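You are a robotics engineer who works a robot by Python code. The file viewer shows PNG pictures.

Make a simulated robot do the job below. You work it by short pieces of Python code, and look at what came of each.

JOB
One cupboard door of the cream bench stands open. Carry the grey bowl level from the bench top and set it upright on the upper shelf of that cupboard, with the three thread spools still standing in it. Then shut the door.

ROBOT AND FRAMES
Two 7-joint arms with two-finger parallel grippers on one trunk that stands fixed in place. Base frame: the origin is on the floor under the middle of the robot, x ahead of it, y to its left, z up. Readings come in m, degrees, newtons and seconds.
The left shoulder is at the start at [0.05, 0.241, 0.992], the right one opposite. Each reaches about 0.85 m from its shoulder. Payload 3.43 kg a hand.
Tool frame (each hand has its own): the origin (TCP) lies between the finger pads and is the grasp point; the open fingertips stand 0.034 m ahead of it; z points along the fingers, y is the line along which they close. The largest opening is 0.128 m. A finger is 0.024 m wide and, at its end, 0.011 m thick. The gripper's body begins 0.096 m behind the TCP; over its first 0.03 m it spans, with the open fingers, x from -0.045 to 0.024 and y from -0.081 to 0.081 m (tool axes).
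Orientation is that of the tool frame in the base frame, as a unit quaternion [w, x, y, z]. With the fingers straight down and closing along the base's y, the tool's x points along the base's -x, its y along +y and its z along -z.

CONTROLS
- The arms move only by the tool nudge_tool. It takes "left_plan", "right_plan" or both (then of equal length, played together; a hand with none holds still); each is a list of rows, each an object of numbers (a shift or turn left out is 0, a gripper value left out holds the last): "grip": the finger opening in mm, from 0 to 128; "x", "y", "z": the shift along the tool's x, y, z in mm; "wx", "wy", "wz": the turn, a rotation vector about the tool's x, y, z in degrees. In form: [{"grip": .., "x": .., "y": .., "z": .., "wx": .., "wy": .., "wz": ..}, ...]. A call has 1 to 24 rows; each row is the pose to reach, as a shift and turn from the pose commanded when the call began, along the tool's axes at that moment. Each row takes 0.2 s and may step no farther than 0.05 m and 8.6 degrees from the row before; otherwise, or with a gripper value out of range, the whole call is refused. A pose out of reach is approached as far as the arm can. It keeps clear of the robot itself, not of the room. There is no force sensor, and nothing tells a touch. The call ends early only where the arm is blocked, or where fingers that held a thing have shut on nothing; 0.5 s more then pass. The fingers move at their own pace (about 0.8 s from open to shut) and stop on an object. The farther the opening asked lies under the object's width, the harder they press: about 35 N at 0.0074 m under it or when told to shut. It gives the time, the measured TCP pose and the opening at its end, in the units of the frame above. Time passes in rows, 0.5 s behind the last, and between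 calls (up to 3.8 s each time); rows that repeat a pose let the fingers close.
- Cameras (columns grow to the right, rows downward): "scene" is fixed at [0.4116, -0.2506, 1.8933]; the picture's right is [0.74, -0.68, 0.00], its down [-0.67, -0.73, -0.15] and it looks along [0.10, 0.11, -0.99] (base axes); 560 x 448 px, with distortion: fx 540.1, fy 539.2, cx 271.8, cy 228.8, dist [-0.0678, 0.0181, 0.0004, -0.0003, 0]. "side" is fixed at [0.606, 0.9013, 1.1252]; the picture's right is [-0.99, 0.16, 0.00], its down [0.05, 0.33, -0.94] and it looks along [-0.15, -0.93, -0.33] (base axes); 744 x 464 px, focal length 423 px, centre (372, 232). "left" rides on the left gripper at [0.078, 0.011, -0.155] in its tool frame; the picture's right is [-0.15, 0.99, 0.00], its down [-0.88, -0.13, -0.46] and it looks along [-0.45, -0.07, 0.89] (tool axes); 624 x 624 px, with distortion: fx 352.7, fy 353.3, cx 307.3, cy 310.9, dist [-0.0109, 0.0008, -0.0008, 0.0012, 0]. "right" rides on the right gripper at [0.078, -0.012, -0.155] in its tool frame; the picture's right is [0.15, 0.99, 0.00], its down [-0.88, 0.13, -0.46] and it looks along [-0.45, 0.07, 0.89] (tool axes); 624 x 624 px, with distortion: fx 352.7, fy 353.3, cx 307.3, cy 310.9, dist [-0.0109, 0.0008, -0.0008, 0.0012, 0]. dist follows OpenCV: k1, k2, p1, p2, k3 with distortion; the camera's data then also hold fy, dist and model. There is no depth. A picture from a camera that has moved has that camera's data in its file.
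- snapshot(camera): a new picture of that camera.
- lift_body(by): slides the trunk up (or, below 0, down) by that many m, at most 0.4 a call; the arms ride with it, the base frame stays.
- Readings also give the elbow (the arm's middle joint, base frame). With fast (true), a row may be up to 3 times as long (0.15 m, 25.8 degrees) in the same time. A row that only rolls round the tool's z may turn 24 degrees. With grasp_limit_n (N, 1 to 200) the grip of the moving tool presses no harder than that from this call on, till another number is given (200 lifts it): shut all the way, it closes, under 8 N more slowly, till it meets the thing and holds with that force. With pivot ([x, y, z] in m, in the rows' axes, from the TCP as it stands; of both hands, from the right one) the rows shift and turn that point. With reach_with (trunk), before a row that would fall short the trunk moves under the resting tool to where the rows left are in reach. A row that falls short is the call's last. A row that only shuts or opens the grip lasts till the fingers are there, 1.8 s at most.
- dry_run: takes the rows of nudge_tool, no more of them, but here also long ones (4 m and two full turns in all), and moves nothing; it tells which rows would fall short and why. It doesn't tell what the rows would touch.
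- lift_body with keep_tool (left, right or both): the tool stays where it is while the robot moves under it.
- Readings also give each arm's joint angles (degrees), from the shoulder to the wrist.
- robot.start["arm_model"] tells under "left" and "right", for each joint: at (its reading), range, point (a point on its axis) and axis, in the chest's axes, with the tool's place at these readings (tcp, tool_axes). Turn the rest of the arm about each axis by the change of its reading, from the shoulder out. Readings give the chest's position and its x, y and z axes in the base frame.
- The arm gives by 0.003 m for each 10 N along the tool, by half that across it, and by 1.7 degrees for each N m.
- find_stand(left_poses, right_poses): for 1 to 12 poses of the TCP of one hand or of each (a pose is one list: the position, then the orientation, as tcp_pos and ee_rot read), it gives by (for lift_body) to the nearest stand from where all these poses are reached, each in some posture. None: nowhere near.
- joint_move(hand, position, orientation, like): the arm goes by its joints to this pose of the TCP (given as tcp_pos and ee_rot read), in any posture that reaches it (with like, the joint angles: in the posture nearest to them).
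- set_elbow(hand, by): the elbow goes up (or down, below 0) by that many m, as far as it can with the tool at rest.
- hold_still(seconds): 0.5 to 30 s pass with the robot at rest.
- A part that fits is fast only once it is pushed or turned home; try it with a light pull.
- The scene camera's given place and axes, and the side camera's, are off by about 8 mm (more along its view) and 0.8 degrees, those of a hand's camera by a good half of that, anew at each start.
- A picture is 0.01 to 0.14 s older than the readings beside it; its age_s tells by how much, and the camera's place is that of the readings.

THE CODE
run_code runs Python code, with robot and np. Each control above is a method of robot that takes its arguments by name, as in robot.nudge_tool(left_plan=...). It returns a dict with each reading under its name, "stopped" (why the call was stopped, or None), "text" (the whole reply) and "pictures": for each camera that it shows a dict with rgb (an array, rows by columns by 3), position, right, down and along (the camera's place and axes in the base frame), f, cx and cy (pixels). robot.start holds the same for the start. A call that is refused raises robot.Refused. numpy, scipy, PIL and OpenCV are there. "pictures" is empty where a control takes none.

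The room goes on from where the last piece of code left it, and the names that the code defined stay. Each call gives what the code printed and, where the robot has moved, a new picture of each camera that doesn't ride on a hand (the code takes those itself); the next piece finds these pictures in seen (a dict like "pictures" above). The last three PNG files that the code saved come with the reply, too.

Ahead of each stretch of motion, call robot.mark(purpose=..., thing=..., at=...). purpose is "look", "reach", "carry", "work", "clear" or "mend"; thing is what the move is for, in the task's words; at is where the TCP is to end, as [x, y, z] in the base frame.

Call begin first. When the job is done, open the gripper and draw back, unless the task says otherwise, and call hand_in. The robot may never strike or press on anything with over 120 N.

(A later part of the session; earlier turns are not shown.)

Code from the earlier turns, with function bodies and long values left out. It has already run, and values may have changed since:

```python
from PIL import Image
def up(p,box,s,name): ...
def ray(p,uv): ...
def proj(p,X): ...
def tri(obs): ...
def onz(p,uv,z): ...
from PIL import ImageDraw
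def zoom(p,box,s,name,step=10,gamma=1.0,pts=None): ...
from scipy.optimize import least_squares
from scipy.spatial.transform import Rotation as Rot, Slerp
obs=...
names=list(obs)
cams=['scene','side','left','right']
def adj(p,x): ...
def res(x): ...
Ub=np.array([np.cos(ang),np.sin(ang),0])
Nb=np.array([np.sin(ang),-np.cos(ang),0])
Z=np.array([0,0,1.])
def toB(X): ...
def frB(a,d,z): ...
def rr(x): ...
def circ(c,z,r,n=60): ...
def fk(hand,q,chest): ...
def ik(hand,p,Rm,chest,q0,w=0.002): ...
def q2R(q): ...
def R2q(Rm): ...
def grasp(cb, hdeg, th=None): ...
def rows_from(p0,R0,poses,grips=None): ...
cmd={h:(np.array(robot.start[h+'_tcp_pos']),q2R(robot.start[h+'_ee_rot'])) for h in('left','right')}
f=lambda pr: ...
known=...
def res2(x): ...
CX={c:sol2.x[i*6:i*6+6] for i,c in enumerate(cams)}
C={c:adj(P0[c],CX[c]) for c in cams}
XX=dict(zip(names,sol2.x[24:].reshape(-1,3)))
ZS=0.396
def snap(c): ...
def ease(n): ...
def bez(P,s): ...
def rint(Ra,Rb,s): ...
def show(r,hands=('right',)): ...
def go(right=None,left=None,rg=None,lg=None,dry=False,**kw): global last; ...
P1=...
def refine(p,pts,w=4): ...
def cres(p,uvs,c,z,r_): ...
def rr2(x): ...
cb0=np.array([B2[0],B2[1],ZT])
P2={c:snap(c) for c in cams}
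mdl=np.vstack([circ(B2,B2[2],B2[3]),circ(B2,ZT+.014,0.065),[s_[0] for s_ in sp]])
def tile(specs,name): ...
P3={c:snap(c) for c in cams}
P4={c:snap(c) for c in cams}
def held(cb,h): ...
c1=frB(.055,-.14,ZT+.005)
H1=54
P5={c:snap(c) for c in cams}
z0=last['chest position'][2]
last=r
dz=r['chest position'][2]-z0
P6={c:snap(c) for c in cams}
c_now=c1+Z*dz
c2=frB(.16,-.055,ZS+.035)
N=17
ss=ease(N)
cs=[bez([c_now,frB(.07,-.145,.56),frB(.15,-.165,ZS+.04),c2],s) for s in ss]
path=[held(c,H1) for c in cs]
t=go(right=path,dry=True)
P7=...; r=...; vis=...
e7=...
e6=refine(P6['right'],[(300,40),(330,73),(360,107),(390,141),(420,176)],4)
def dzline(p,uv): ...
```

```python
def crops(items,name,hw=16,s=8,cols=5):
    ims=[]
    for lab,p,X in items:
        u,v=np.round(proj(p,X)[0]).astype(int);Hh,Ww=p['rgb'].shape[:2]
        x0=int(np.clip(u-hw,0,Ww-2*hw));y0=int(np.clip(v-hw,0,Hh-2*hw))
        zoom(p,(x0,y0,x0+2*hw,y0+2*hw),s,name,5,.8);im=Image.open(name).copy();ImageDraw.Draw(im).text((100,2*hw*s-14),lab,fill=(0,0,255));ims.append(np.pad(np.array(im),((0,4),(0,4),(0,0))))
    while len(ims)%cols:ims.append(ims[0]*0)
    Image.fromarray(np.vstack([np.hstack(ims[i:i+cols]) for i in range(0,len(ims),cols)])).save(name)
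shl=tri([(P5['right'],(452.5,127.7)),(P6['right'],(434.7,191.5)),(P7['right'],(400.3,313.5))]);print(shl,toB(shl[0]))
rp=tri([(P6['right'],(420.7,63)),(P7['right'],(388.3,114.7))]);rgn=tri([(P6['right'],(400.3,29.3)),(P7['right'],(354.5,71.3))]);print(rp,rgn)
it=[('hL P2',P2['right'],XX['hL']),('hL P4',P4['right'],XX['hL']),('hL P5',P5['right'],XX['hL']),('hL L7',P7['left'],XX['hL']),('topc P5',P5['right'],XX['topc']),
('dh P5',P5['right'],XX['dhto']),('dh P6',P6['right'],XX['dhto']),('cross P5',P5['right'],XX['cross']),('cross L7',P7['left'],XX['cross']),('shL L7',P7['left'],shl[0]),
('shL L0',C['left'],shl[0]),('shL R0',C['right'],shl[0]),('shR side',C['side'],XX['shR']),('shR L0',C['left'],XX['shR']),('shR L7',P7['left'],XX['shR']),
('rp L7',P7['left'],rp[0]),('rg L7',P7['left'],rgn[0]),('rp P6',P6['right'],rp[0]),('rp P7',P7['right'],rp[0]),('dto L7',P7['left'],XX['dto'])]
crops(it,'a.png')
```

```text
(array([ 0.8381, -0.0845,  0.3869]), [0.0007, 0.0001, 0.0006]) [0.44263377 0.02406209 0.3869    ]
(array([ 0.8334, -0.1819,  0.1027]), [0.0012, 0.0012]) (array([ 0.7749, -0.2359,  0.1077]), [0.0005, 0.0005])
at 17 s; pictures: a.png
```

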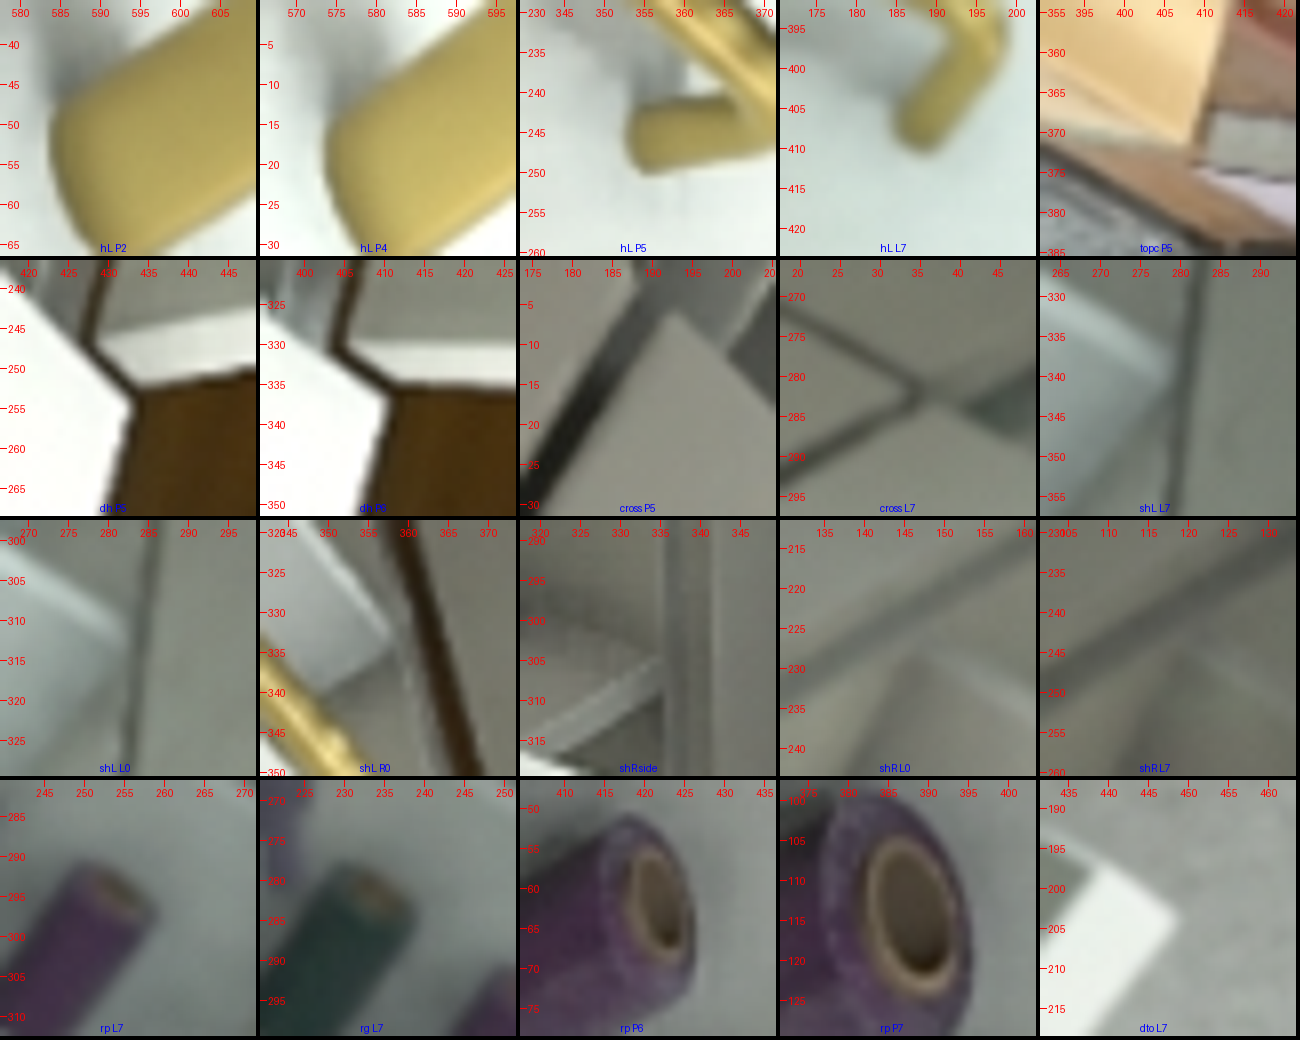

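```python
import copy
V={'scene':C['scene'],'side':C['side'],'left':C['left'],'right':C['right'],'R1':P1['right'],'R2':P2['right'],'R4':P4['right'],'R5':P5['right'],'R6':P6['right'],'R7':P7['right'],'L7':P7['left']}
own={k:('right' if k[0]=='R' else 'left' if k[0]=='L' else k) for k in V}
ob=copy.deepcopy(obs)
ob['hL'].update(R2=(590,57),R4=(580.5,23.5),R5=(355.3,245.7),L7=(187.3,407.7))
ob['topc'].update(R5=(408.3,371.7))
ob['dhto'].update(R5=(433.7,252.3),R6=(411,334.5));ob['dhti'].update(R5=(428,246.7),R6=(404.7,329.5))
ob['cross'].update(R5=(190.5,3.7),L7=(35.3,282))
ob['shL']={'left':(282,313.3),'right':(358,334),'R5':(452.5,127.7),'R6':(434.7,191.5),'R7':(400.3,313.5),'L7':(278.3,341)}
ob['shR']={'side':(334.8,305),'left':(146,228.3),'L7':(118,245)}
ob['dto'].update(L7=(449,203.5));ob['dti'].update(L7=(439,197))
ob['rp']={'R6':(421.3,61.5),'R7':(387.7,114),'L7':(253.8,294.5)}
ob['rg']={'R6':(400.5,29),'R7':(354.5,71.3),'L7':(233.8,281.3)}
ob['spool'].update(R1=(162.5,155.3),R2=(141,226.5))
ob['sp2']={'scene':(401,235),'R1':(229,173.7),'R2':(213.5,250.3)}
ob['sp3']={'scene':(422.3,237.5),'R1':(212,200.3),'R2':(198.7,266.7)}
ob['s1']={'scene':(410.7,162),'R1':(420,243.3),'R2':(426.3,305),'R4':(426.5,269.3)}
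ob['s2']={'scene':(427.8,149.8),'R1':(415,267.3),'R2':(419.7,323),'R4':(420.7,291.3)}
ob['s3']={'scene':(438.7,161.5),'R1':(381.3,262.2),'R2':(385,314),'R4':(386,284.5)}
nm=list(ob);vs=list(V)
Xi=np.array([tri([(V[c],uv) for c,uv in ob[n].items()])[0] for n in nm])
def Rc(p):return np.array([p['right'],p['down'],p['along']]).T
def views(x):
    out={}
    for j,k in enumerate(vs):
        i=cams.index(own[k]);m=x[i*6:i*6+6];e=x[24+j*6:30+j*6];A=Rc(V[k])
        out[k]=adj(V[k],np.r_[A@m[:3],A@m[3:]]+e)
    return out
n0=24+6*len(vs)
def res3(x):
    r=[];W_=views(x);X=x[n0:].reshape(-1,3);Xd=dict(zip(nm,X))
    for i,c in enumerate(cams):
        m=x[i*6:i*6+6];A=Rc(V[c]);d=CX[c]+np.r_[A@m[:3],A@m[3:]];s=1 if i<2 else .6
        r+=list(d[:3]/(0.007*s))+list(d[3:]/(np.radians(.7)*s))
    for j,k in enumerate(vs):
        e=x[24+j*6:30+j*6];r+=list(e[:3]/.0007)+list(e[3:]/np.radians(.1))
    for k in vs:
        ns=[n for n in nm if k in ob[n]]
        r+=list(((proj(W_[k],[Xd[n] for n in ns])-[ob[n][k] for n in ns])/.7).ravel())
    for a,b in[('hL','hR'),('hL','h2L'),('hL','h2R'),('dto','dhto'),('dti','dhti'),('dto','dti'),('shR','shL'),('d2bl','d2br'),('d2bl','dbi'),('s1','s2'),('s1','s3'),('s1','topc')]:
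        r.append((Xd[a][2]-Xd[b][2])/0.0007)
    for a,b in[('d2t','d2b'),('dti','dbi'),('cross','d2bl')]: r+=list((Xd[a][:2]-Xd[b][:2])/0.0015)
    for c,Wp,uv,s in known:
        i=cams.index(c);m=x[i*6:i*6+6];A=Rc(V[c]);r+=list(((proj(adj(V[c],np.r_[A@m[:3],A@m[3:]]),Wp)-uv)/s).ravel())
    for k,uv in[('R7',(33,31.5)),('R7',(74.5,61.3)),('R6',(362.6,104.5))]:
        o,v=ray(W_[k],uv);n=np.cross(Xd['shL']-o,Xd['shR']-o);r.append(v@n/np.linalg.norm(n)*353/.7)
    return np.array(r)
s3=least_squares(res3,np.r_[np.zeros(n0),Xi.ravel()],loss='soft_l1',f_scale=2,x_scale=0.01,max_nfev=40)
print(s3.cost,len(s3.fun));W3=views(s3.x);X3=dict(zip(nm,s3.x[n0:].reshape(-1,3)))
for i,c in enumerate(cams):print(c,s3.x[i*6:i*6+3].round(4),np.degrees(s3.x[i*6+3:i*6+6]).round(2))
for n in nm: print(n,toB(X3[n]).round(4),max(np.abs(proj(W3[c],X3[n])[0]-uv).max() for c,uv in ob[n].items()).round(1))
cov=np.linalg.inv(s3.jac.T@s3.jac);i=n0+3*nm.index('shL')+2;j=n0+3*nm.index('s1')+2;print('sd',np.sqrt(cov[i,i]+cov[j,j]-2*cov[i,j]))
```

```text
38.35778567351645 315
scene [-0.0014 -0.0005 -0.0042] [ 0.02  0.13 -0.19]
side [-0.0005  0.0026 -0.0043] [ 0.1  -0.04  0.19]
left [-0.0004 -0.0002 -0.0001] [-0.07  0.1  -0.03]
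right [ 0.0004 -0.0002 -0.0006] [-0.05 -0.09 -0.09]
topc [ 0.4695 -0.003   0.8606] 0.7
hL [0.2909 0.0024 0.7448] 0.6
hR [0.1709 0.0029 0.7447] 0.3
cross [0.0015 0.0058 0.6573] 1.0
dto [ 0.4208 -0.4512  0.6567] 1.3
dti [ 0.404  -0.449   0.6565] 0.4
dbi [ 0.405  -0.4479  0.0903] 0.7
dhto [4.561e-01 3.000e-04 6.565e-01] 0.5
dhti [ 0.4375 -0.      0.6564] 0.5
shR [0.0106 0.0298 0.3865] 0.6
shL [0.4419 0.0246 0.3868] 0.5
d2t [-0.0482  0.0028  0.6104] 0.4
d2b [-0.0475  0.003   0.4909] 0.4
h2L [-0.1685  0.0039  0.7448] 0.5
h2R [-0.2891  0.0042  0.7447] 0.9
d2bl [0.0005 0.0059 0.0903] 0.5
d2br [-0.4501  0.0029  0.0902] 0.7
spool [0.1302 0.1004 0.9079] 0.6
chestc [ 0.5083 -0.219   0.7363] 1.0
rp [0.3588 0.0779 0.1204] 0.2
rg [0.2835 0.076  0.1245] 0.2
sp2 [0.1658 0.0823 0.9078] 0.2
sp3 [0.1637 0.1219 0.9079] 0.3
s1 [0.3201 0.1118 0.8609] 0.2
s2 [0.3468 0.1462 0.861 ] 0.2
s3 [0.3243 0.1678 0.8608] 0.7
sd 0.001687428102927399
at 17 s; pictures: none, as the robot has not moved
```

```python
ZS=0.386
c3=frB(.16,.14,ZS-0.0005)
N=17
tt=np.arange(1,N+1)/N;ss=10*tt**3-15*tt**4+6*tt**5;ss=0.5*ss+0.5*ease(N)
cs=[bez([c2,frB(.16,.08,ZS+.025),frB(.16,.14,ZS+.02),frB(.16,.14,ZS+.016),c3],s) for s in ss]
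path=[held(c,H1) for c in cs]
q=np.array(last['right_joint angles']);ch=np.array(last['chest position']);ok=True
for c,(p,Rm) in zip(cs,path):
    q,e,er=ik('right',p,Rm,ch,q);_,_,pts=fk('right',q,ch)
    w=toB(pts[5]);el=toB(pts[3]);ok&=(el[1]<-.10) and np.hypot(w[1]-.003,max(0,.658-w[2]))>.075
    print(toB(c).round(3),q.round(0),w.round(3),el.round(3))
t=go(right=path,dry=True);print(t,ok)
if t.startswith('every') and ok:
    robot.mark(purpose='carry',thing='grey bowl',at=[float(v) for v in path[-1][0]])
    r=go(right=path)
    P8={c:snap(c) for c in cams}
    sl=np.vstack([np.linspace(X3['shR'],X3['shL'],25),np.linspace(X3['shL'],X3['shL']+Nb*.5,15),np.linspace(X3['shR'],X3['shR']+Nb*.5,15)])
    zoom(P8['right'],(0,0,624,480),2,'a.png',20,.8,np.vstack([proj(P3['right'],mdl),vis(P8['right'],sl)]))
    tile([(P8['side'],(230,170,480,380),3,20,.7),(P8['left'],(0,100,330,430),2,20,.8)],'b.png')
```

```text
[ 0.16  -0.052  0.431] [  92.   15. -132.   93. -143.   69.  -71.] [ 0.143 -0.262  0.642] [-0.06  -0.162  0.841]
[ 0.16  -0.042  0.429] [  92.   16. -132.   92. -143.   68.  -71.] [ 0.143 -0.252  0.641] [-0.063 -0.16   0.84 ]
[ 0.16  -0.025  0.427] [  92.   17. -133.   89. -144.   65.  -73.] [ 0.143 -0.235  0.638] [-0.067 -0.157  0.839]
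[ 0.16  -0.001  0.423] [  92.   18. -133.   86. -144.   61.  -75.] [ 0.143 -0.211  0.635] [-0.073 -0.154  0.837]
[0.16  0.027 0.419] [  91.   19. -134.   81. -144.   57.  -77.] [ 0.143 -0.183  0.631] [-0.078 -0.151  0.833]
[0.16  0.056 0.415] [  90.   20. -134.   76. -143.   52.  -80.] [ 0.143 -0.154  0.627] [-0.081 -0.149  0.828]
[0.16  0.082 0.412] [  89.   20. -135.   71. -142.   48.  -83.] [ 0.143 -0.128  0.623] [-0.082 -0.149  0.822]
[0.16  0.104 0.408] [  88.   20. -135.   65. -140.   44.  -86.] [ 0.143 -0.106  0.62 ] [-0.082 -0.15   0.815]
[0.16  0.12  0.405] [  86.   19. -135.   61. -139.   41.  -88.] [ 0.143 -0.09   0.617] [-0.08  -0.151  0.809]
[0.16  0.13  0.402] [  85.   19. -135.   58. -137.   39.  -90.] [ 0.143 -0.08   0.613] [-0.079 -0.153  0.803]
[0.16  0.136 0.398] [  84.   18. -135.   55. -137.   37.  -91.] [ 0.143 -0.074  0.61 ] [-0.077 -0.155  0.799]
[0.16  0.139 0.395] [  84.   18. -135.   54. -136.   37.  -91.] [ 0.143 -0.071  0.607] [-0.076 -0.156  0.795]
[0.16  0.14  0.392] [  83.   18. -135.   53. -136.   36.  -91.] [ 0.143 -0.07   0.604] [-0.075 -0.157  0.792]
[0.16  0.14  0.389] [  83.   18. -135.   52. -136.   36.  -91.] [ 0.143 -0.07   0.601] [-0.074 -0.158  0.789]
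[0.16  0.14  0.387] [  82.   17. -135.   52. -137.   36.  -91.] [ 0.143 -0.07   0.599] [-0.074 -0.159  0.788]
[0.16  0.14  0.386] [  82.   17. -135.   52. -137.   36.  -91.] [ 0.143 -0.07   0.597] [-0.073 -0.159  0.787]
[0.16  0.14  0.386] [  82.   17. -135.   52. -137.   36.  -91.] [ 0.143 -0.07   0.597] [-0.073 -0.159  0.786]
every row is in reach True
t 20.2 stopped None chest [-0.0018, -0.0001, 0.8421]
right [ 0.7274 -0.2954  0.4451] B [0.2152 0.0949 0.4451] err mm [ 0.4 -1.7  1.6] deg [-0.05  0.04  0.08] w 0.0078 [79.7, 20.0, -127.2, 52.4, -140.5, 38.3, -95.5] elB [-0.085 -0.155  0.78 ]
at 20 s; pictures: scene, side, a.png, b.png
```

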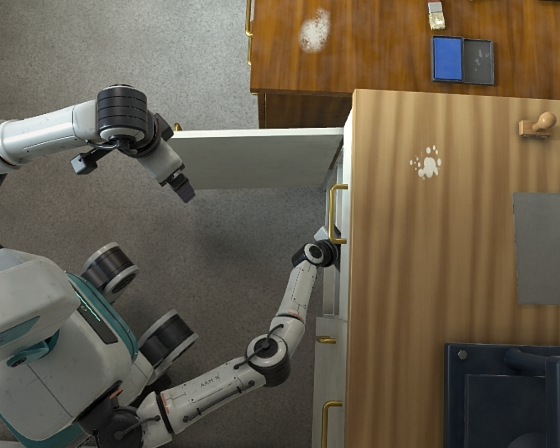

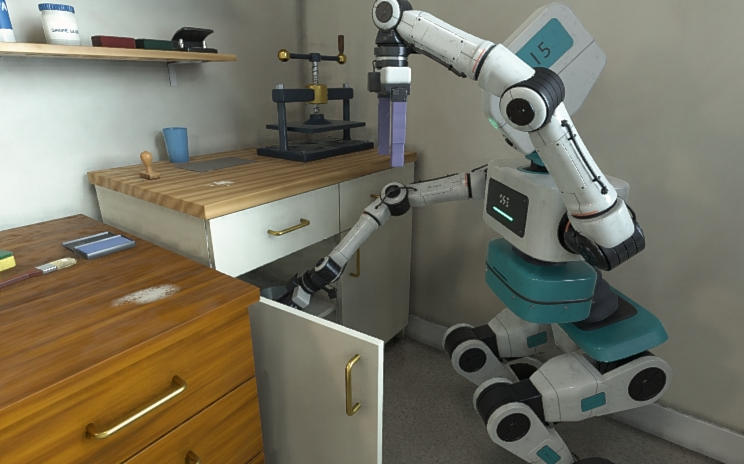

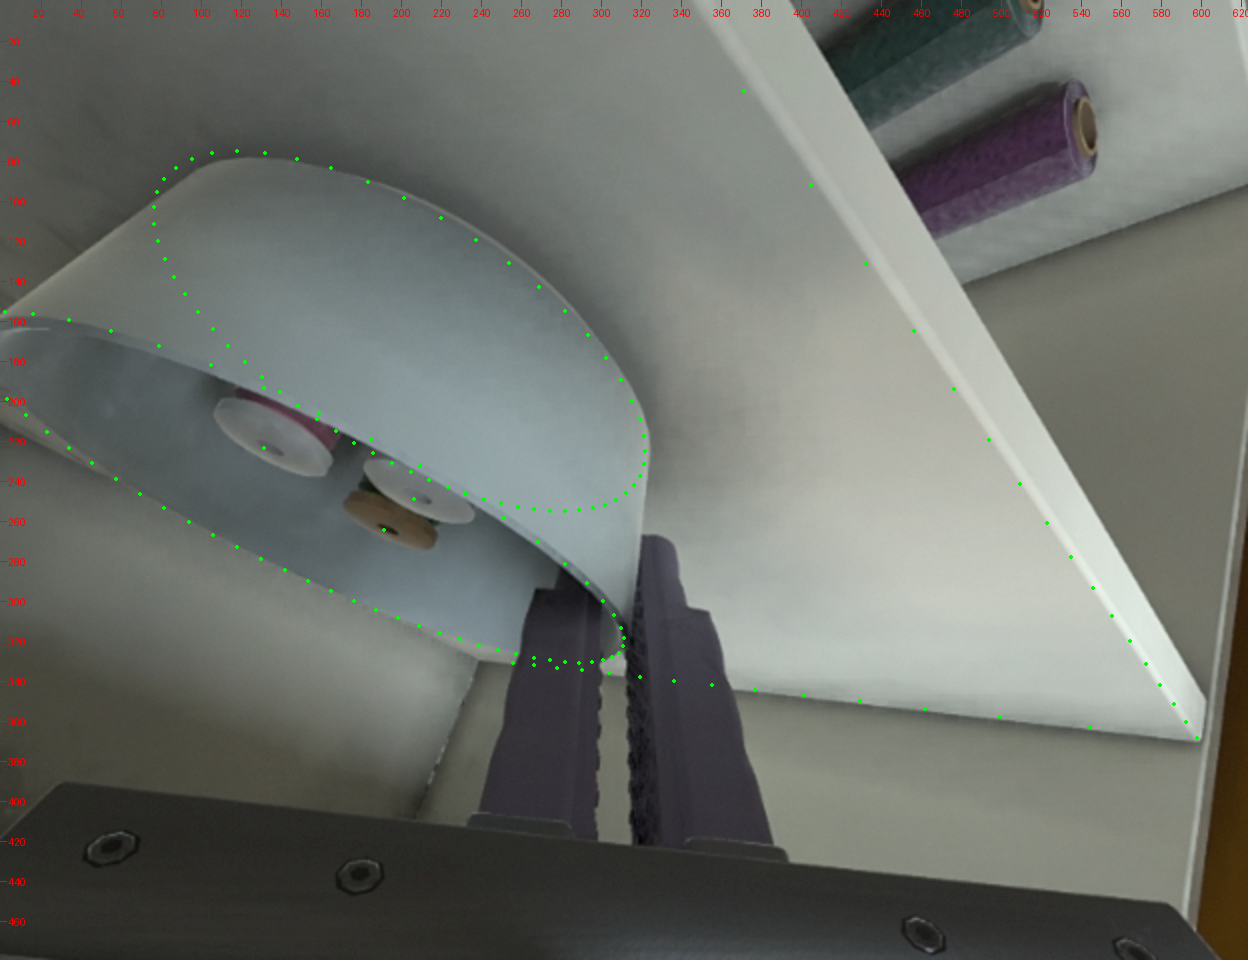

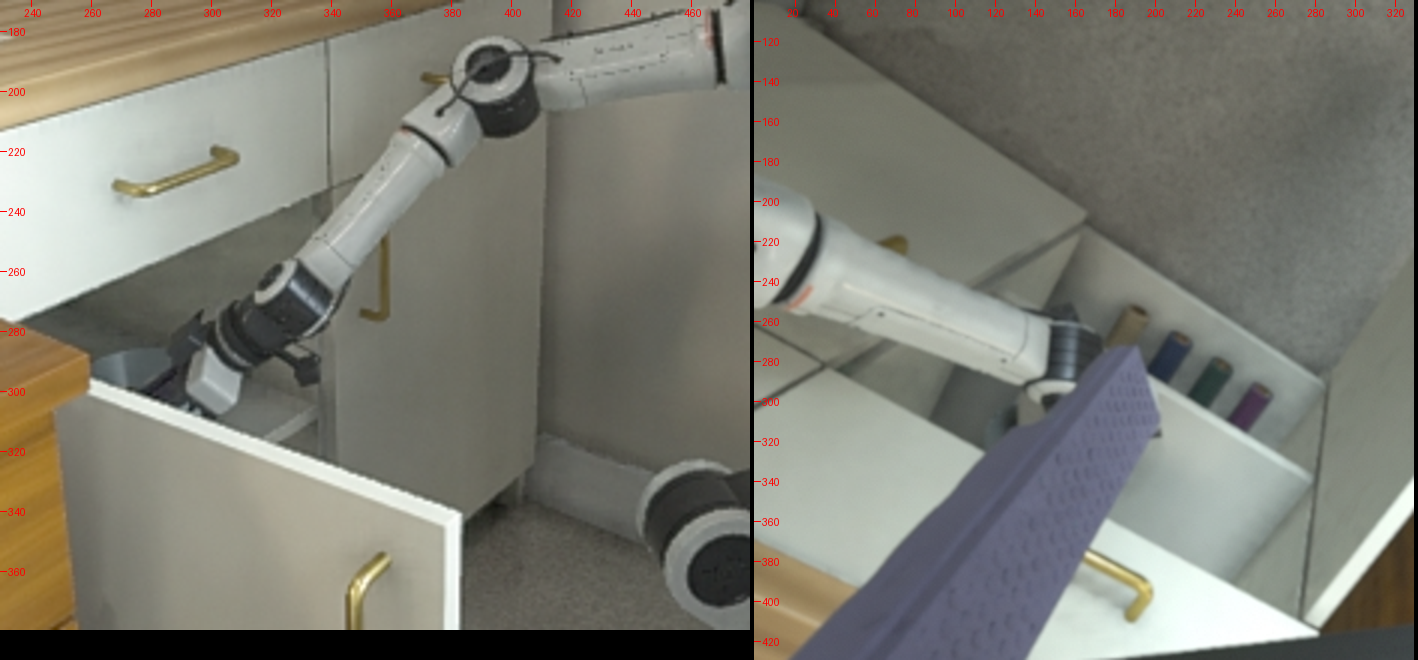

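```python
pa,Ra=cmd['right'];pa=pa-Z*0.0012
pe=pa-Ra[:,2]*0.09+Z*.006
path=[(pa,Ra),(pa,Ra)]+[(bez([pa,pa-Ra[:,2]*.04+Z*.004,pe],s),Ra) for s in ease(7)]
gr=[None,26]+[None]*7
t=go(right=path,rg=gr,dry=True);print(t)
robot.mark(purpose='clear',thing='grey bowl',at=[float(v) for v in pe])
r=go(right=path[:2],rg=gr[:2])
P9a=snap('right')
if r['right_gripper_width']>0.022 and t.startswith('every'):
    r=go(right=path[2:])
P9={c:snap(c) for c in cams}
tile([(P9a,(0,0,624,480),1,40,.8,proj(P3['right'],mdl)),(P9['right'],(0,0,624,480),1,40,.7,vis(P9['right'],mdl[:120]-cb0+c3))],'a.png')
```

```text
every row is in reach
t 21.1 stopped None chest [-0.0017, -0.0002, 0.8419]
right [ 0.7263 -0.295   0.4408] B [0.2147 0.0939 0.4408] err mm [-0.7 -1.3 -1.5] deg [-0.03  0.19  0.07] w 0.0258 [79.2, 19.7, -127.3, 52.0, -140.8, 38.2, -95.1] elB [-0.082 -0.153  0.774]
t 22.8 stopped None chest [-0.0017, -0.0002, 0.842]
right [ 0.6622 -0.2707  0.5056] B [0.1866 0.0313 0.5056] err mm [-1.  -1.3 -1.3] deg [-0.05  0.04  0.08] w 0.0258 [90.9, 30.1, -127.2, 83.3, -146.1, 54.8, -87.4] elB [-0.129 -0.125  0.831]
at 23 s; pictures: scene, side, a.png
```

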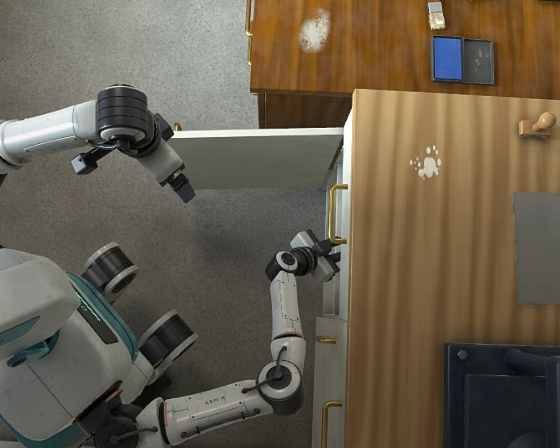

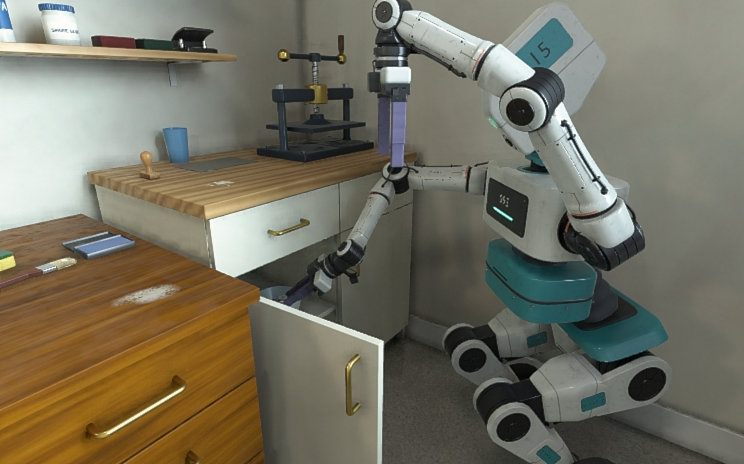

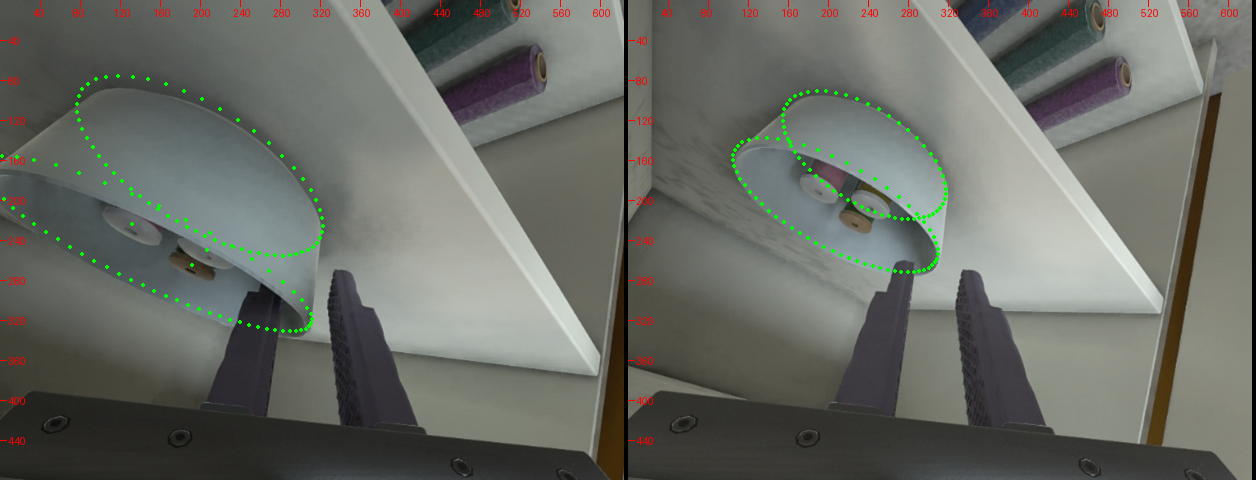

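```python
zoom(P9['right'],(80,70,340,290),4,'a.png',20,.6)
HG=frB(.4557,.0025,0)
def ori(yaw,th):
    y_=np.radians(yaw);t=np.radians(th)
    z=np.array([np.cos(y_)*np.cos(t),np.sin(y_)*np.cos(t),-np.sin(t)]);y=np.array([-np.sin(y_),np.cos(y_),0]);return np.c_[np.cross(y,z),y,z]
COR=np.array([[sx*.012,sy*.0105,.034] for sx in(-1,1) for sy in(-1,1)])
PH0=85.6
def push(phi,gap,rr_=0.325,zc=0.615):
    f_=np.radians(phi);e=-np.cos(f_)*Ub-np.sin(f_)*Nb;n=np.sin(f_)*Ub-np.cos(f_)*Nb
    k=phi/PH0;Rm=ori(-46+k*(-82+46),33+k*(50-33))
    c=COR@Rm.T;tip=Rm[:,2]*.034
    p=HG+e*rr_+Z*zc-tip;p=p+n*(gap-((p+c-HG)@n).min())
    return p,Rm
N=20;ss=ease(N)
la,LRa=cmd['left'];lb,LRb=push(PH0,0.025)
Lp=[(bez([la,frB(.46,-.34,.86),lb+Z*.10+Ub*.025,lb],s),rint(LRa,LRb,s)) for s in ss]
ra,RRa=cmd['right'];rb=frB(-.085,-.185,.45);RRb=ori(0,72)
Rp=[(bez([ra,frB(.11,-.08,.54),frB(.02,-.17,.49),rb],s),rint(RRa,RRb,s*s)) for s in ss]
M=22
Pp=[push(PH0,0.025-0.0)]
def sweep(M,end_gap):
    out=[]
    for s in ease(M):
        ph=(PH0+4.4)*(1-s)
        out.append(push(PH0,0.025*(ph-PH0)/4.4) if ph>PH0 else push(ph,end_gap*s))
    return out
Pp=sweep(M,0)
ch=np.array(last['chest position'])
for hand,pp in(('right',Rp),('left',Lp+Pp)):
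    q=np.array(last[hand+'_joint angles'])
    for i,(p,Rm) in enumerate(pp):
        q,e,er=ik(hand,p,Rm,ch,q);_,_,pts=fk(hand,q,ch)
        if i%2:print(hand,toB(p+Rm[:,2]*.034).round(3),q.round(0),round(e,3),'wr',toB(pts[5]).round(3),pts[5].round(2),'el',toB(pts[3]).round(3))
print(go(right=Rp,left=Lp,dry=True))
print(go(right=Rp[1::2]+[Rp[-1]]*11,left=Lp[1::2]+Pp[1::2],dry=True))
```

```text
right [0.193 0.047 0.487] [  92.   31. -127.   86. -146.   56.  -87.] 0.0 wr [ 0.109 -0.14   0.663] [ 0.49 -0.2   0.66] el [-0.135 -0.127  0.838]
right [0.176 0.023 0.492] [  93.   33. -128.   94. -148.   60.  -84.] 0.0 wr [ 0.092 -0.163  0.669] [ 0.46 -0.2   0.67] el [-0.149 -0.123  0.845]
right [ 0.149 -0.011  0.495] [  95.   37. -128.  104. -150.   66.  -81.] 0.0 wr [ 0.065 -0.194  0.675] [ 0.42 -0.2   0.68] el [-0.167 -0.119  0.851]
right [ 0.113 -0.052  0.491] [  95.   41. -130.  115. -151.   71.  -78.] 0.0 wr [ 0.031 -0.226  0.681] [ 0.37 -0.2   0.68] el [-0.189 -0.115  0.853]
right [ 0.072 -0.093  0.48 ] [  96.   46. -132.  124. -153.   73.  -76.] 0.0 wr [-0.008 -0.252  0.683] [ 0.32 -0.21  0.68] el [-0.216 -0.113  0.851]
right [ 0.028 -0.128  0.464] [  95.   52. -135.  132. -154.   71.  -76.] 0.0 wr [-0.048 -0.265  0.683] [ 0.29 -0.23  0.68] el [-0.25  -0.114  0.847]
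right [-0.013 -0.153  0.446] [  96.   59. -138.  136. -154.   66.  -80.] 0.0 wr [-0.084 -0.264  0.681] [ 0.26 -0.25  0.68] el [-0.291 -0.12   0.845]
right [-0.047 -0.168  0.43 ] [  98.   67. -143.  137. -151.   59.  -87.] 0.0 wr [-0.112 -0.253  0.678] [ 0.25 -0.28  0.68] el [-0.33  -0.131  0.845]
right [-0.07  -0.175  0.421] [ 101.   72. -146.  136. -147.   55.  -94.] 0.0 wr [-0.13  -0.241  0.676] [ 0.25 -0.3   0.68] el [-0.358 -0.142  0.845]
right [-0.078 -0.178  0.418] [ 102.   74. -147.  136. -145.   53.  -98.] 0.0 wr [-0.137 -0.237  0.674] [ 0.24 -0.31  0.67] el [-0.367 -0.147  0.845]
left [ 0.27  -0.353  0.959] [ 146.   -0. -123.   43.  -30.  112. -143.] 0.0 wr [ 0.27  -0.358  1.229] [0.45 0.06 1.23] el [ 0.23  -0.624  1.094]
left [ 0.31  -0.348  0.929] [ 145.    6. -124.   51.  -33.  104. -150.] 0.0 wr [ 0.31  -0.368  1.199] [0.47 0.1  1.2 ] el [ 0.26  -0.643  1.088]
left [ 0.362 -0.342  0.884] [ 141.   15. -124.   59.  -38.   94. -161.] 0.0 wr [ 0.365 -0.384  1.151] [0.49 0.15 1.15] el [ 0.301 -0.667  1.07 ]
left [ 0.413 -0.336  0.831] [ 130.   26. -114.   65.  -51.   88. -172.] 0.0 wr [ 0.425 -0.405  1.091] [0.52 0.21 1.09] el [ 0.357 -0.689  1.02 ]
left [ 0.452 -0.331  0.774] [  94.   34.  -61.   77.  -90.  100. -172.] 0.021 wr [ 0.449 -0.434  1.023] [0.52 0.24 1.02] el [ 0.415 -0.69   0.869]
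left [ 0.473 -0.327  0.722] [  90.   43.  -68.   91.  -90.   84. -172.] 0.054 wr [ 0.429 -0.456  0.96 ] [0.49 0.25 0.96] el [ 0.423 -0.735  0.849]
left [ 0.48  -0.326  0.677] [ 103.   49.  -99.  102.  -90.   57. -172.] 0.073 wr [ 0.402 -0.471  0.89 ] [0.46 0.24 0.89] el [ 0.421 -0.771  0.889]
left [ 0.477 -0.325  0.643] [ 127.   40. -147.  108.  -94.   13. -172.] 0.077 wr [ 0.403 -0.504  0.807] [0.44 0.26 0.81] el [ 0.394 -0.752  0.976]
left [ 0.472 -0.325  0.622] [ 122.   40. -147.  107. -103.    7. -172.] 0.08 wr [ 0.408 -0.509  0.776] [0.44 0.27 0.78] el [ 0.402 -0.749  0.957]
left [ 0.47  -0.325  0.615] [ 120.   41. -147.  106. -106.    5. -172.] 0.08 wr [ 0.411 -0.51   0.766] [0.44 0.27 0.77] el [ 0.405 -0.748  0.95 ]
left [ 0.459 -0.324  0.615] [ 121.   40. -147.  107. -105.    5. -172.] 0.078 wr [ 0.405 -0.509  0.768] [0.43 0.27 0.77] el [ 0.404 -0.746  0.953]
left [ 0.429 -0.322  0.615] [ 122.   39. -147.  110. -102.    5. -172.] 0.07 wr [ 0.39  -0.507  0.773] [0.43 0.25 0.77] el [ 0.401 -0.743  0.959]
left [ 0.382 -0.314  0.615] [ 124.   37. -147.  113.  -97.    4. -172.] 0.053 wr [ 0.371 -0.503  0.781] [0.41 0.24 0.78] el [ 0.396 -0.736  0.969]
left [ 0.323 -0.295  0.615] [ 123.   35. -143.  114.  -90.    5. -172.] 0.031 wr [ 0.347 -0.486  0.789] [0.41 0.21 0.79] el [ 0.393 -0.72   0.972]
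left [ 0.263 -0.259  0.615] [ 108.   36. -121.  110.  -90.   20. -172.] 0.008 wr [ 0.322 -0.447  0.797] [0.42 0.16 0.8 ] el [ 0.411 -0.709  0.914]
left [ 0.209 -0.209  0.615] [ 101.   27. -113.  107. -112.   25. -145.] 0.0 wr [ 0.269 -0.405  0.791] [0.41 0.1  0.79] el [ 0.402 -0.656  0.889]
left [ 0.169 -0.15   0.615] [  94.   16. -105.  100. -128.   33. -129.] 0.0 wr [ 0.213 -0.358  0.782] [0.41 0.02 0.78] el [ 0.377 -0.599  0.855]
left [ 0.145 -0.093  0.615] [  90.    5. -102.   89. -134.   37. -123.] 0.0 wr [ 0.173 -0.309  0.774] [ 0.41 -0.04  0.77] el [ 0.34  -0.551  0.836]
left [ 0.134 -0.045  0.615] [  88.   -4. -101.   76. -135.   37. -122.] 0.0 wr [ 0.15  -0.267  0.768] [ 0.42 -0.09  0.77] el [ 0.304 -0.519  0.826]
left [ 0.131 -0.014  0.615] [  86.  -10. -101.   67. -135.   36. -122.] 0.0 wr [ 0.138 -0.24   0.763] [ 0.44 -0.11  0.76] el [ 0.277 -0.501  0.82 ]
left [ 0.131 -0.004  0.615] [  86.  -12. -101.   63. -135.   35. -123.] 0.0 wr [ 0.135 -0.231  0.762] [ 0.44 -0.12  0.76] el [ 0.267 -0.495  0.818]
left hand would fall short: row 10, 11, 12, 13, 14, 15, 16, 17, 18, 19, 20 (row 10: joint 7 at its end (1 is at the shoulder); short by 0.033 m and 7.0 degrees; another posture of the arm reaches the last pose; with reach_with the robot looks for a place from which the rows are in reach)
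left hand would fall short: row 5, 6, 7, 8, 9, 10, 11, 12, 13, 14, 15 (row 5: joint 7 at its end (1 is at the shoulder); short by 0.032 m and 7.0 degrees; no clear posture reaches the last pose from here; with reach_with the robot looks for a place from which the rows are in reach)
at 23 s; pictures: scene, side, a.png
```

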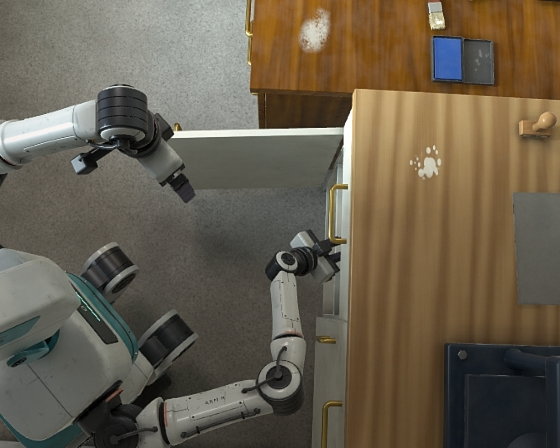

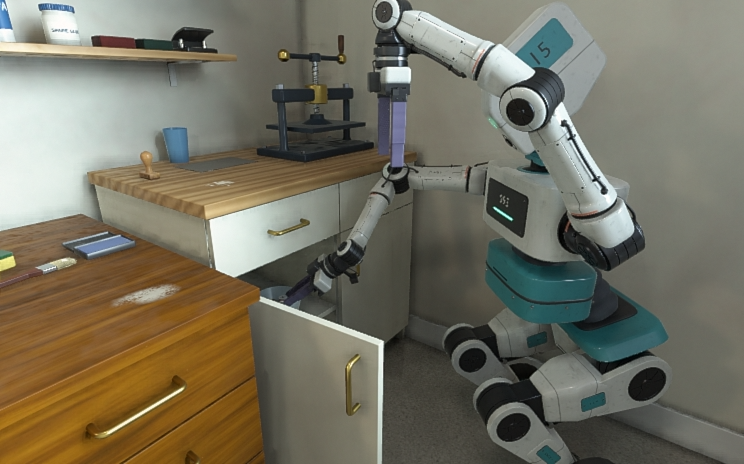

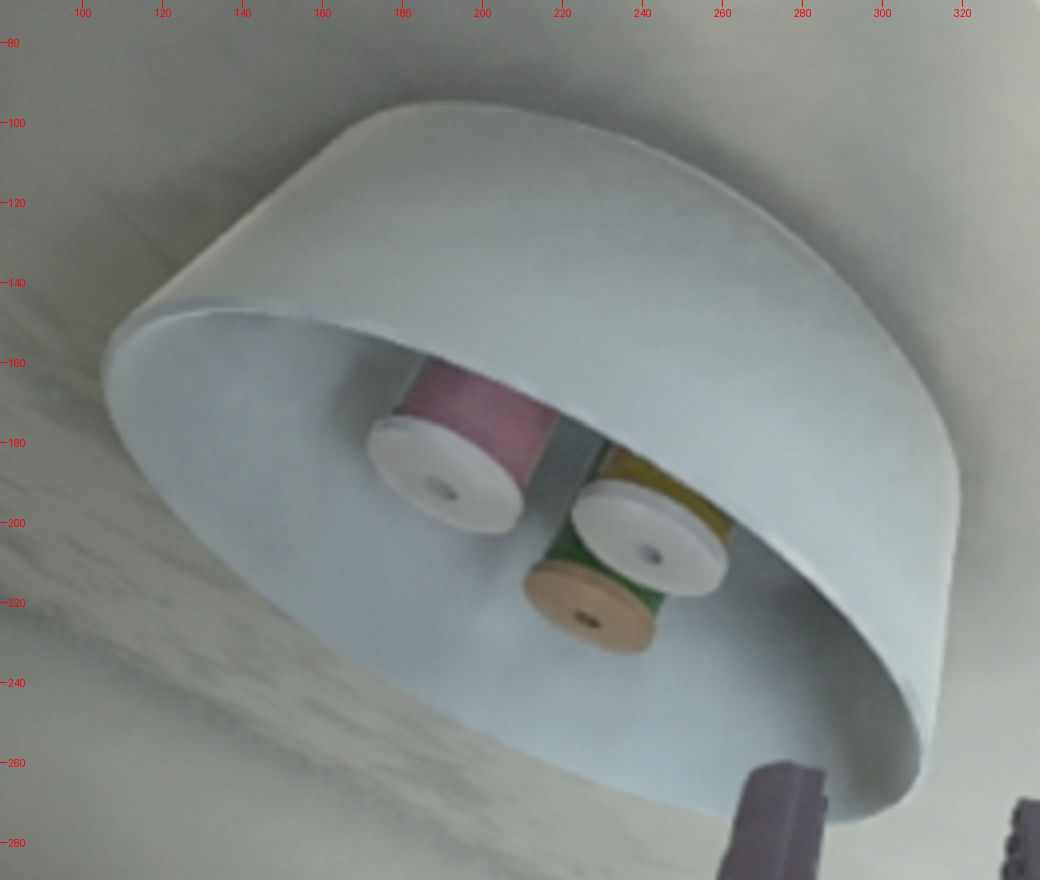

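```python
def oriL(yaw,th):
    z=ori(yaw,th)[:,2];ax=np.cross(-Z,z);an=np.arcsin(np.linalg.norm(ax))
    return Rot.from_rotvec(ax/np.linalg.norm(ax)*an).as_matrix()@ori(0,90)
def push(phi,gap,rr_=0.325,zc=0.615):
    f_=np.radians(phi);e=-np.cos(f_)*Ub-np.sin(f_)*Nb;n=np.sin(f_)*Ub-np.cos(f_)*Nb
    k=phi/PH0;Rm=oriL(-46+k*(-82+46),33+k*(52-33))
    c=COR@Rm.T;tip=Rm[:,2]*.034
    p=HG+e*rr_+Z*zc-tip;p=p+n*(gap-((p+c-HG)@n).min())
    return p,Rm
N=16;ss=ease(N)
lb,LRb=push(PH0,0.025)
Lp=[(bez([la,frB(.44,-.34,.87),lb+Z*.10+Ub*.02,lb],s),rint(LRa,LRb,s)) for s in ss]
rb=frB(-.06,-.18,.45);RRb=ori(0,70)
Rp=[(bez([ra,frB(.11,-.08,.53),frB(.03,-.16,.49),rb],s),rint(RRa,RRb,s*s)) for s in ss]
Pp=sweep(M,0)
for hand,pp in(('right',Rp),('left',Lp+Pp)):
    q=np.array(last[hand+'_joint angles'])
    print('max step',np.linalg.norm(np.diff([p for p,_ in pp],axis=0),axis=1).max())
    for i,(p,Rm) in enumerate(pp):
        q,e,er=ik(hand,p,Rm,ch,q);_,_,pts=fk(hand,q,ch)
        if i%2:print(hand,toB(p+Rm[:,2]*.034).round(3),q.round(0),round(e,3),'wr',toB(pts[5]).round(3),'cam',toB(p+Rm@[.078,.011,-.155]).round(2),'body',toB(p+Rm@[.024,.08,-.096]).round(2),toB(p+Rm@[-.045,-.08,-.096]).round(2))
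print(go(right=Rp,left=Lp,dry=True))
print(go(right=Rp[1::2]+[Rp[-1]]*11,left=Lp[1::2]+Pp[1::2],dry=True))
```

```text
max step 0.03340424640082487
right [0.19  0.042 0.487] [  92.   31. -127.   87. -147.   57.  -86.] 0.0 wr [ 0.106 -0.145  0.663] cam [ 0.1  -0.13  0.55] body [ 0.2  -0.1   0.54] [0.11 0.02 0.62]
right [0.164 0.008 0.491] [  93.   35. -128.   98. -149.   63.  -82.] 0.0 wr [ 0.08  -0.177  0.669] cam [ 0.07 -0.16  0.56] body [ 0.17 -0.14  0.54] [ 0.09 -0.02  0.63]
right [ 0.126 -0.04   0.489] [  95.   39. -129.  111. -152.   69.  -78.] 0.0 wr [ 0.042 -0.217  0.675] cam [ 0.03 -0.21  0.56] body [ 0.13 -0.18  0.54] [ 0.05 -0.06  0.63]
right [ 0.079 -0.088  0.477] [  95.   45. -131.  123. -153.   72.  -76.] 0.0 wr [-0.003 -0.249  0.678] cam [-0.01 -0.25  0.57] body [ 0.09 -0.23  0.54] [ 0.   -0.09  0.62]
right [ 0.031 -0.128  0.457] [  95.   52. -134.  131. -154.   70.  -76.] 0.0 wr [-0.047 -0.262  0.679] cam [-0.06 -0.27  0.57] body [ 0.04 -0.26  0.54] [-0.04 -0.11  0.6 ]
right [-0.012 -0.155  0.437] [  96.   60. -139.  134. -153.   63.  -81.] 0.0 wr [-0.085 -0.257  0.677] cam [-0.1  -0.28  0.57] body [-0.   -0.27  0.54] [-0.08 -0.12  0.58]
right [-0.041 -0.168  0.423] [  98.   66. -142.  134. -149.   56.  -89.] 0.0 wr [-0.109 -0.243  0.673] cam [-0.13 -0.28  0.57] body [-0.03 -0.28  0.53] [-0.1  -0.12  0.56]
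right [-0.052 -0.172  0.418] [  99.   69. -144.  134. -147.   53.  -92.] 0.0 wr [-0.117 -0.237  0.672] cam [-0.14 -0.28  0.57] body [-0.04 -0.28  0.53] [-0.11 -0.12  0.56]
max step 0.046251307809452066
left [ 0.275 -0.352  0.954] [ 146.    0. -124.   43.  -30.  112. -142.] 0.0 wr [ 0.28  -0.358  1.224] cam [ 0.23 -0.42  1.14] body [ 0.32 -0.43  1.08] [ 0.25 -0.27  1.09]
left [ 0.327 -0.346  0.912] [ 142.    8. -126.   50.  -32.  103. -145.] 0.0 wr [ 0.343 -0.368  1.18 ] cam [ 0.29 -0.42  1.1 ] body [ 0.37 -0.43  1.03] [ 0.31 -0.27  1.05]
left [ 0.388 -0.34   0.849] [ 135.   17. -127.   55.  -34.   93. -151.] 0.0 wr [ 0.422 -0.384  1.113] cam [ 0.36 -0.43  1.03] body [ 0.44 -0.43  0.96] [ 0.38 -0.27  0.99]
left [ 0.439 -0.334  0.778] [ 127.   24. -128.   57.  -35.   83. -158.] 0.0 wr [ 0.492 -0.404  1.033] cam [ 0.43 -0.44  0.95] body [ 0.5  -0.44  0.87] [ 0.44 -0.28  0.93]
left [ 0.467 -0.329  0.711] [ 118.   30. -127.   57.  -34.   75. -166.] 0.0 wr [ 0.539 -0.425  0.953] cam [ 0.47 -0.46  0.87] body [ 0.54 -0.44  0.79] [ 0.48 -0.29  0.87]
left [ 0.475 -0.327  0.659] [ 111.   33. -125.   58.  -31.   69. -172.] 0.0 wr [ 0.562 -0.442  0.887] cam [ 0.49 -0.47  0.81] body [ 0.55 -0.45  0.72] [ 0.5  -0.3   0.81]
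left [ 0.473 -0.325  0.626] [ 101.   38. -113.   59.  -38.   67. -172.] 0.0 wr [ 0.569 -0.454  0.843] cam [ 0.49 -0.47  0.76] body [ 0.55 -0.45  0.68] [ 0.5  -0.31  0.78]
left [ 0.47  -0.325  0.615] [  97.   39. -108.   59.  -41.   67. -172.] 0.0 wr [ 0.57  -0.457  0.828] cam [ 0.49 -0.48  0.75] body [ 0.55 -0.45  0.67] [ 0.5  -0.31  0.77]
left [ 0.46  -0.324  0.615] [  98.   40. -109.   63.  -42.   65. -170.] 0.0 wr [ 0.56  -0.457  0.828] cam [ 0.48 -0.48  0.75] body [ 0.54 -0.45  0.67] [ 0.49 -0.31  0.77]
left [ 0.43  -0.322  0.615] [ 100.   43. -110.   73.  -44.   59. -165.] 0.0 wr [ 0.528 -0.458  0.826] cam [ 0.45 -0.48  0.75] body [ 0.51 -0.45  0.66] [ 0.46 -0.31  0.77]
left [ 0.382 -0.314  0.615] [ 102.   46. -112.   87.  -48.   49. -157.] 0.0 wr [ 0.475 -0.462  0.82 ] cam [ 0.4  -0.48  0.74] body [ 0.46 -0.44  0.66] [ 0.41 -0.31  0.77]
left [ 0.323 -0.294  0.615] [ 106.   44. -116.   99.  -55.   35. -145.] 0.0 wr [ 0.408 -0.457  0.813] cam [ 0.33 -0.46  0.73] body [ 0.39 -0.43  0.65] [ 0.35 -0.31  0.77]
left [ 0.261 -0.258  0.615] [ 114.   33. -127.  106.  -66.   17. -125.] 0.0 wr [ 0.335 -0.436  0.804] cam [ 0.26 -0.43  0.72] body [ 0.33 -0.39  0.65] [ 0.28 -0.28  0.77]
left [ 0.207 -0.206  0.615] [ 127.    6. -146.  106.  -53.   -8. -116.] 0.0 wr [ 0.266 -0.399  0.794] cam [ 0.2  -0.39  0.71] body [ 0.27 -0.35  0.64] [ 0.22 -0.24  0.77]
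left [ 0.168 -0.149  0.615] [ 128.  -10. -147.   99.  -32.  -15. -125.] 0.0 wr [ 0.212 -0.355  0.784] cam [ 0.15 -0.34  0.69] body [ 0.22 -0.29  0.63] [ 0.17 -0.19  0.77]
left [ 0.145 -0.093  0.615] [ 126.  -20. -147.   89.  -16.  -15. -135.] 0.0 wr [ 0.173 -0.308  0.775] cam [ 0.11 -0.28  0.68] body [ 0.19 -0.24  0.63] [ 0.14 -0.14  0.77]
left [ 0.134 -0.047  0.615] [ 119.  -23. -143.   77.   16.  -13. -171.] 0.0 wr [ 0.15  -0.268  0.768] cam [ 0.1  -0.24  0.67] body [ 0.18 -0.19  0.63] [ 0.12 -0.1   0.76]
left [ 0.131 -0.017  0.615] [ 114.  -23. -143.   71.   13.  -13. -172.] 0.011 wr [ 0.155 -0.253  0.758] cam [ 0.09 -0.21  0.67] body [ 0.17 -0.17  0.62] [ 0.11 -0.08  0.76]
left [ 0.131 -0.006  0.615] [ 113.  -23. -142.   69.   11.  -12. -172.] 0.015 wr [ 0.157 -0.248  0.755] cam [ 0.09 -0.2   0.67] body [ 0.17 -0.15  0.62] [ 0.11 -0.07  0.76]
every row is in reach
left hand would fall short: row 16, 17, 18, 19 (row 16: the arm would meet the robot's body; short by 0.035 m and 2.0 degrees; no clear posture reaches the last pose from here; it does with the tool turned by [3.0, 11.0, -9.0] degrees about the base axes; with reach_with the robot looks for a place from which the rows are in reach)
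at 23 s; pictures: scene, side
```

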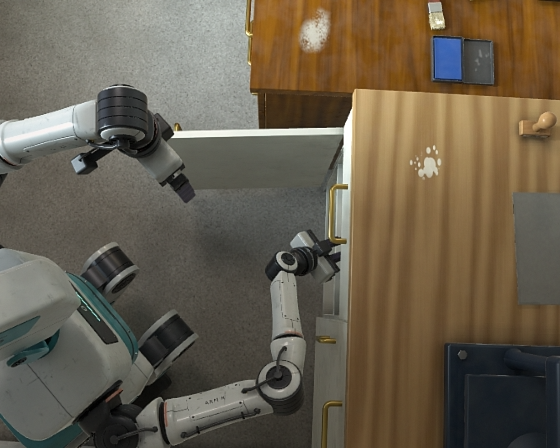

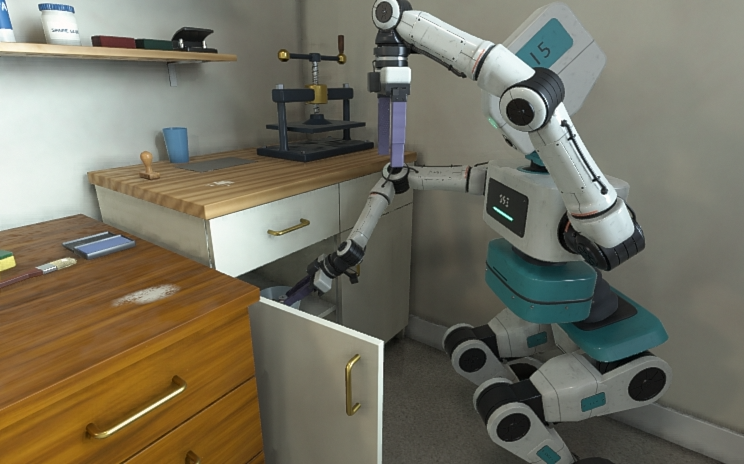

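```python
G=[]
for z in np.linspace(-.096,-.03,4):
    for sx in(-1,1):
        for sy in(-1,1):G.append([sx*.014,sy*(.018+(-.03-z)*.15),z])
for z in(-.096,-.15):
    for x in(-.025,.025):
        for y in np.linspace(-.078,.078,7):G.append([x,y,z])
    for y in(-.025,.025):G.append([-.05,y,z])
for z in(-.17,-.21,-.25):
    for t in np.linspace(0,2*np.pi,9)[:-1]:G.append([.05*np.cos(t),.05*np.sin(t),z])
for d_ in np.vstack([np.eye(3),-np.eye(3)]):G.append(np.array([.08,.011,-.165])+d_*.03)
G=np.array(G)
def bd(P,lo,hi):return np.linalg.norm(np.maximum(0,np.maximum(np.array(lo)-P,P-np.array(hi))),axis=1).min()
def clear(p,Rm,phi):
    Wp=p+G@Rm.T;P=toB(Wp);f_=np.radians(phi);e=-np.cos(f_)*Ub-np.sin(f_)*Nb;n=np.sin(f_)*Ub-np.cos(f_)*Nb
    Dp=np.c_[(Wp-HG)@e,(Wp-HG)@n,Wp[:,2]]
    return np.array([bd(Dp,[0,-.018,.09],[.455,0,.657]),bd(Dp,[.395,0,.48],[.412,.047,.62]),bd(P,[-.47,-.004,.657],[.47,.6,.862]),bd(P,[.163,-.045,.737],[.299,0,.753]),bd(P,[.505,-.222,0],[1.3,.4,.74])])
def push(phi,gap,prm=None):
    rr_,zc,y0,t0,y1,t1,ro0,ro1=prm or PRM
    f_=np.radians(phi);e=-np.cos(f_)*Ub-np.sin(f_)*Nb;n=np.sin(f_)*Ub-np.cos(f_)*Nb
    k=phi/PH0;Rm=oriL(y1+k*(y0-y1),t1+k*(t0-t1))@Rot.from_euler('z',-(ro1+k*(ro0-ro1)),degrees=True).as_matrix()
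    c=COR@Rm.T;tip=Rm[:,2]*.034
    p=HG+e*rr_+Z*zc-tip;p=p+n*(gap-((p+c-HG)@n).min())
    return p,Rm
for PRM in[(.31,.58,-85,52,-62,45,25,0),(.31,.58,-85,52,-62,45,25,25),(.31,.57,-85,52,-60,50,25,10),(.30,.57,-85,52,-66,45,25,10),(.30,.58,-85,52,-66,40,25,-10),(.30,.57,-85,52,-70,42,25,10)]:
    lb,LRb=push(PH0,0.025)
    Lp=[(bez([la,frB(.44,-.35,.87),lb+Z*.12+Ub*.02-Nb*.02,lb],s),rint(LRa,LRb,s)) for s in ss]
    Pp=sweep(M,0)
    cl=np.min([clear(*push(ph,0),ph) for ph in np.linspace(0,PH0,15)]+[clear(*x,PH0) for x in Lp],axis=0)
    q=np.array(last['left_joint angles']);Q=[]
    for p,Rm in Lp+Pp:
        q,e,er=ik('left',p,Rm,ch,q);Q.append(q)
    Q=np.array(Q)
    print(PRM,cl.round(3),Q[15].round(),Q[-1].round(),'min j6',Q[:,5].min().round(),'min j7',Q[:,6].min().round())
    print('   ',go(right=Rp[1::2]+[Rp[-1]]*11,left=Lp[1::2]+Pp[1::2],dry=True))
```

```text
(0.31, 0.58, -85, 52, -62, 45, 25, 0) [0.024 0.03  0.036 0.023 0.076] [  99.   31. -126.   50.  -23.   65. -157.] [  98.  -21. -131.   42.  -34.   25. -139.] min j6 12.0 min j7 -157.0
    every row is in reach
(0.31, 0.58, -85, 52, -62, 45, 25, 25) [0.024 0.03  0.033 0.009 0.076] [  99.   31. -126.   50.  -23.   65. -157.] [ 100.  -23. -136.   42.  -24.   24. -119.] min j6 11.0 min j7 -157.0
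    left hand would fall short: row 19 (row 19: the arm would meet the robot's body; short by 0.007 m and 0.0 degrees; no clear posture reaches the last pose from here; it does with the tool turned by [-27.0, -13.0, -1.0] degrees about the base axes; with reach_with the robot looks for a place from which the rows are in reach)
(0.31, 0.57, -85, 52, -60, 50, 25, 10) [0.024 0.026 0.027 0.021 0.076] [  98.   30. -126.   50.  -23.   65. -158.] [  92.  -23. -118.   34.  -57.   36. -121.] min j6 13.0 min j7 -158.0
    left hand would fall short: row 18, 19 (row 18: the arm would meet the robot's body; short by 0.012 m and 1.0 degrees; no clear posture reaches the last pose from here; with reach_with the robot looks for a place from which the rows are in reach)
(0.3, 0.57, -85, 52, -66, 45, 25, 10) [0.024 0.03  0.035 0.017 0.066] [  97.   28. -125.   46.  -23.   66. -158.] [  94.  -21. -128.   36.  -30.   30. -138.] min j6 16.0 min j7 -158.0
    every row is in reach
(0.3, 0.58, -85, 52, -66, 40, 25, -10) [0.024 0.036 0.04  0.024 0.066] [  98.   28. -125.   47.  -23.   66. -157.] [  93.  -15. -122.   43.  -38.   23. -156.] min j6 13.0 min j7 -157.0
    every row is in reach
(0.3, 0.57, -85, 52, -70, 42, 25, 10) [0.024 0.03  0.039 0.02  0.066] [  97.   28. -125.   46.  -23.   66. -158.] [  90.  -18. -123.   35.  -29.   31. -144.] min j6 17.0 min j7 -158.0
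    every row is in reach
at 23 s; pictures: scene, side
```

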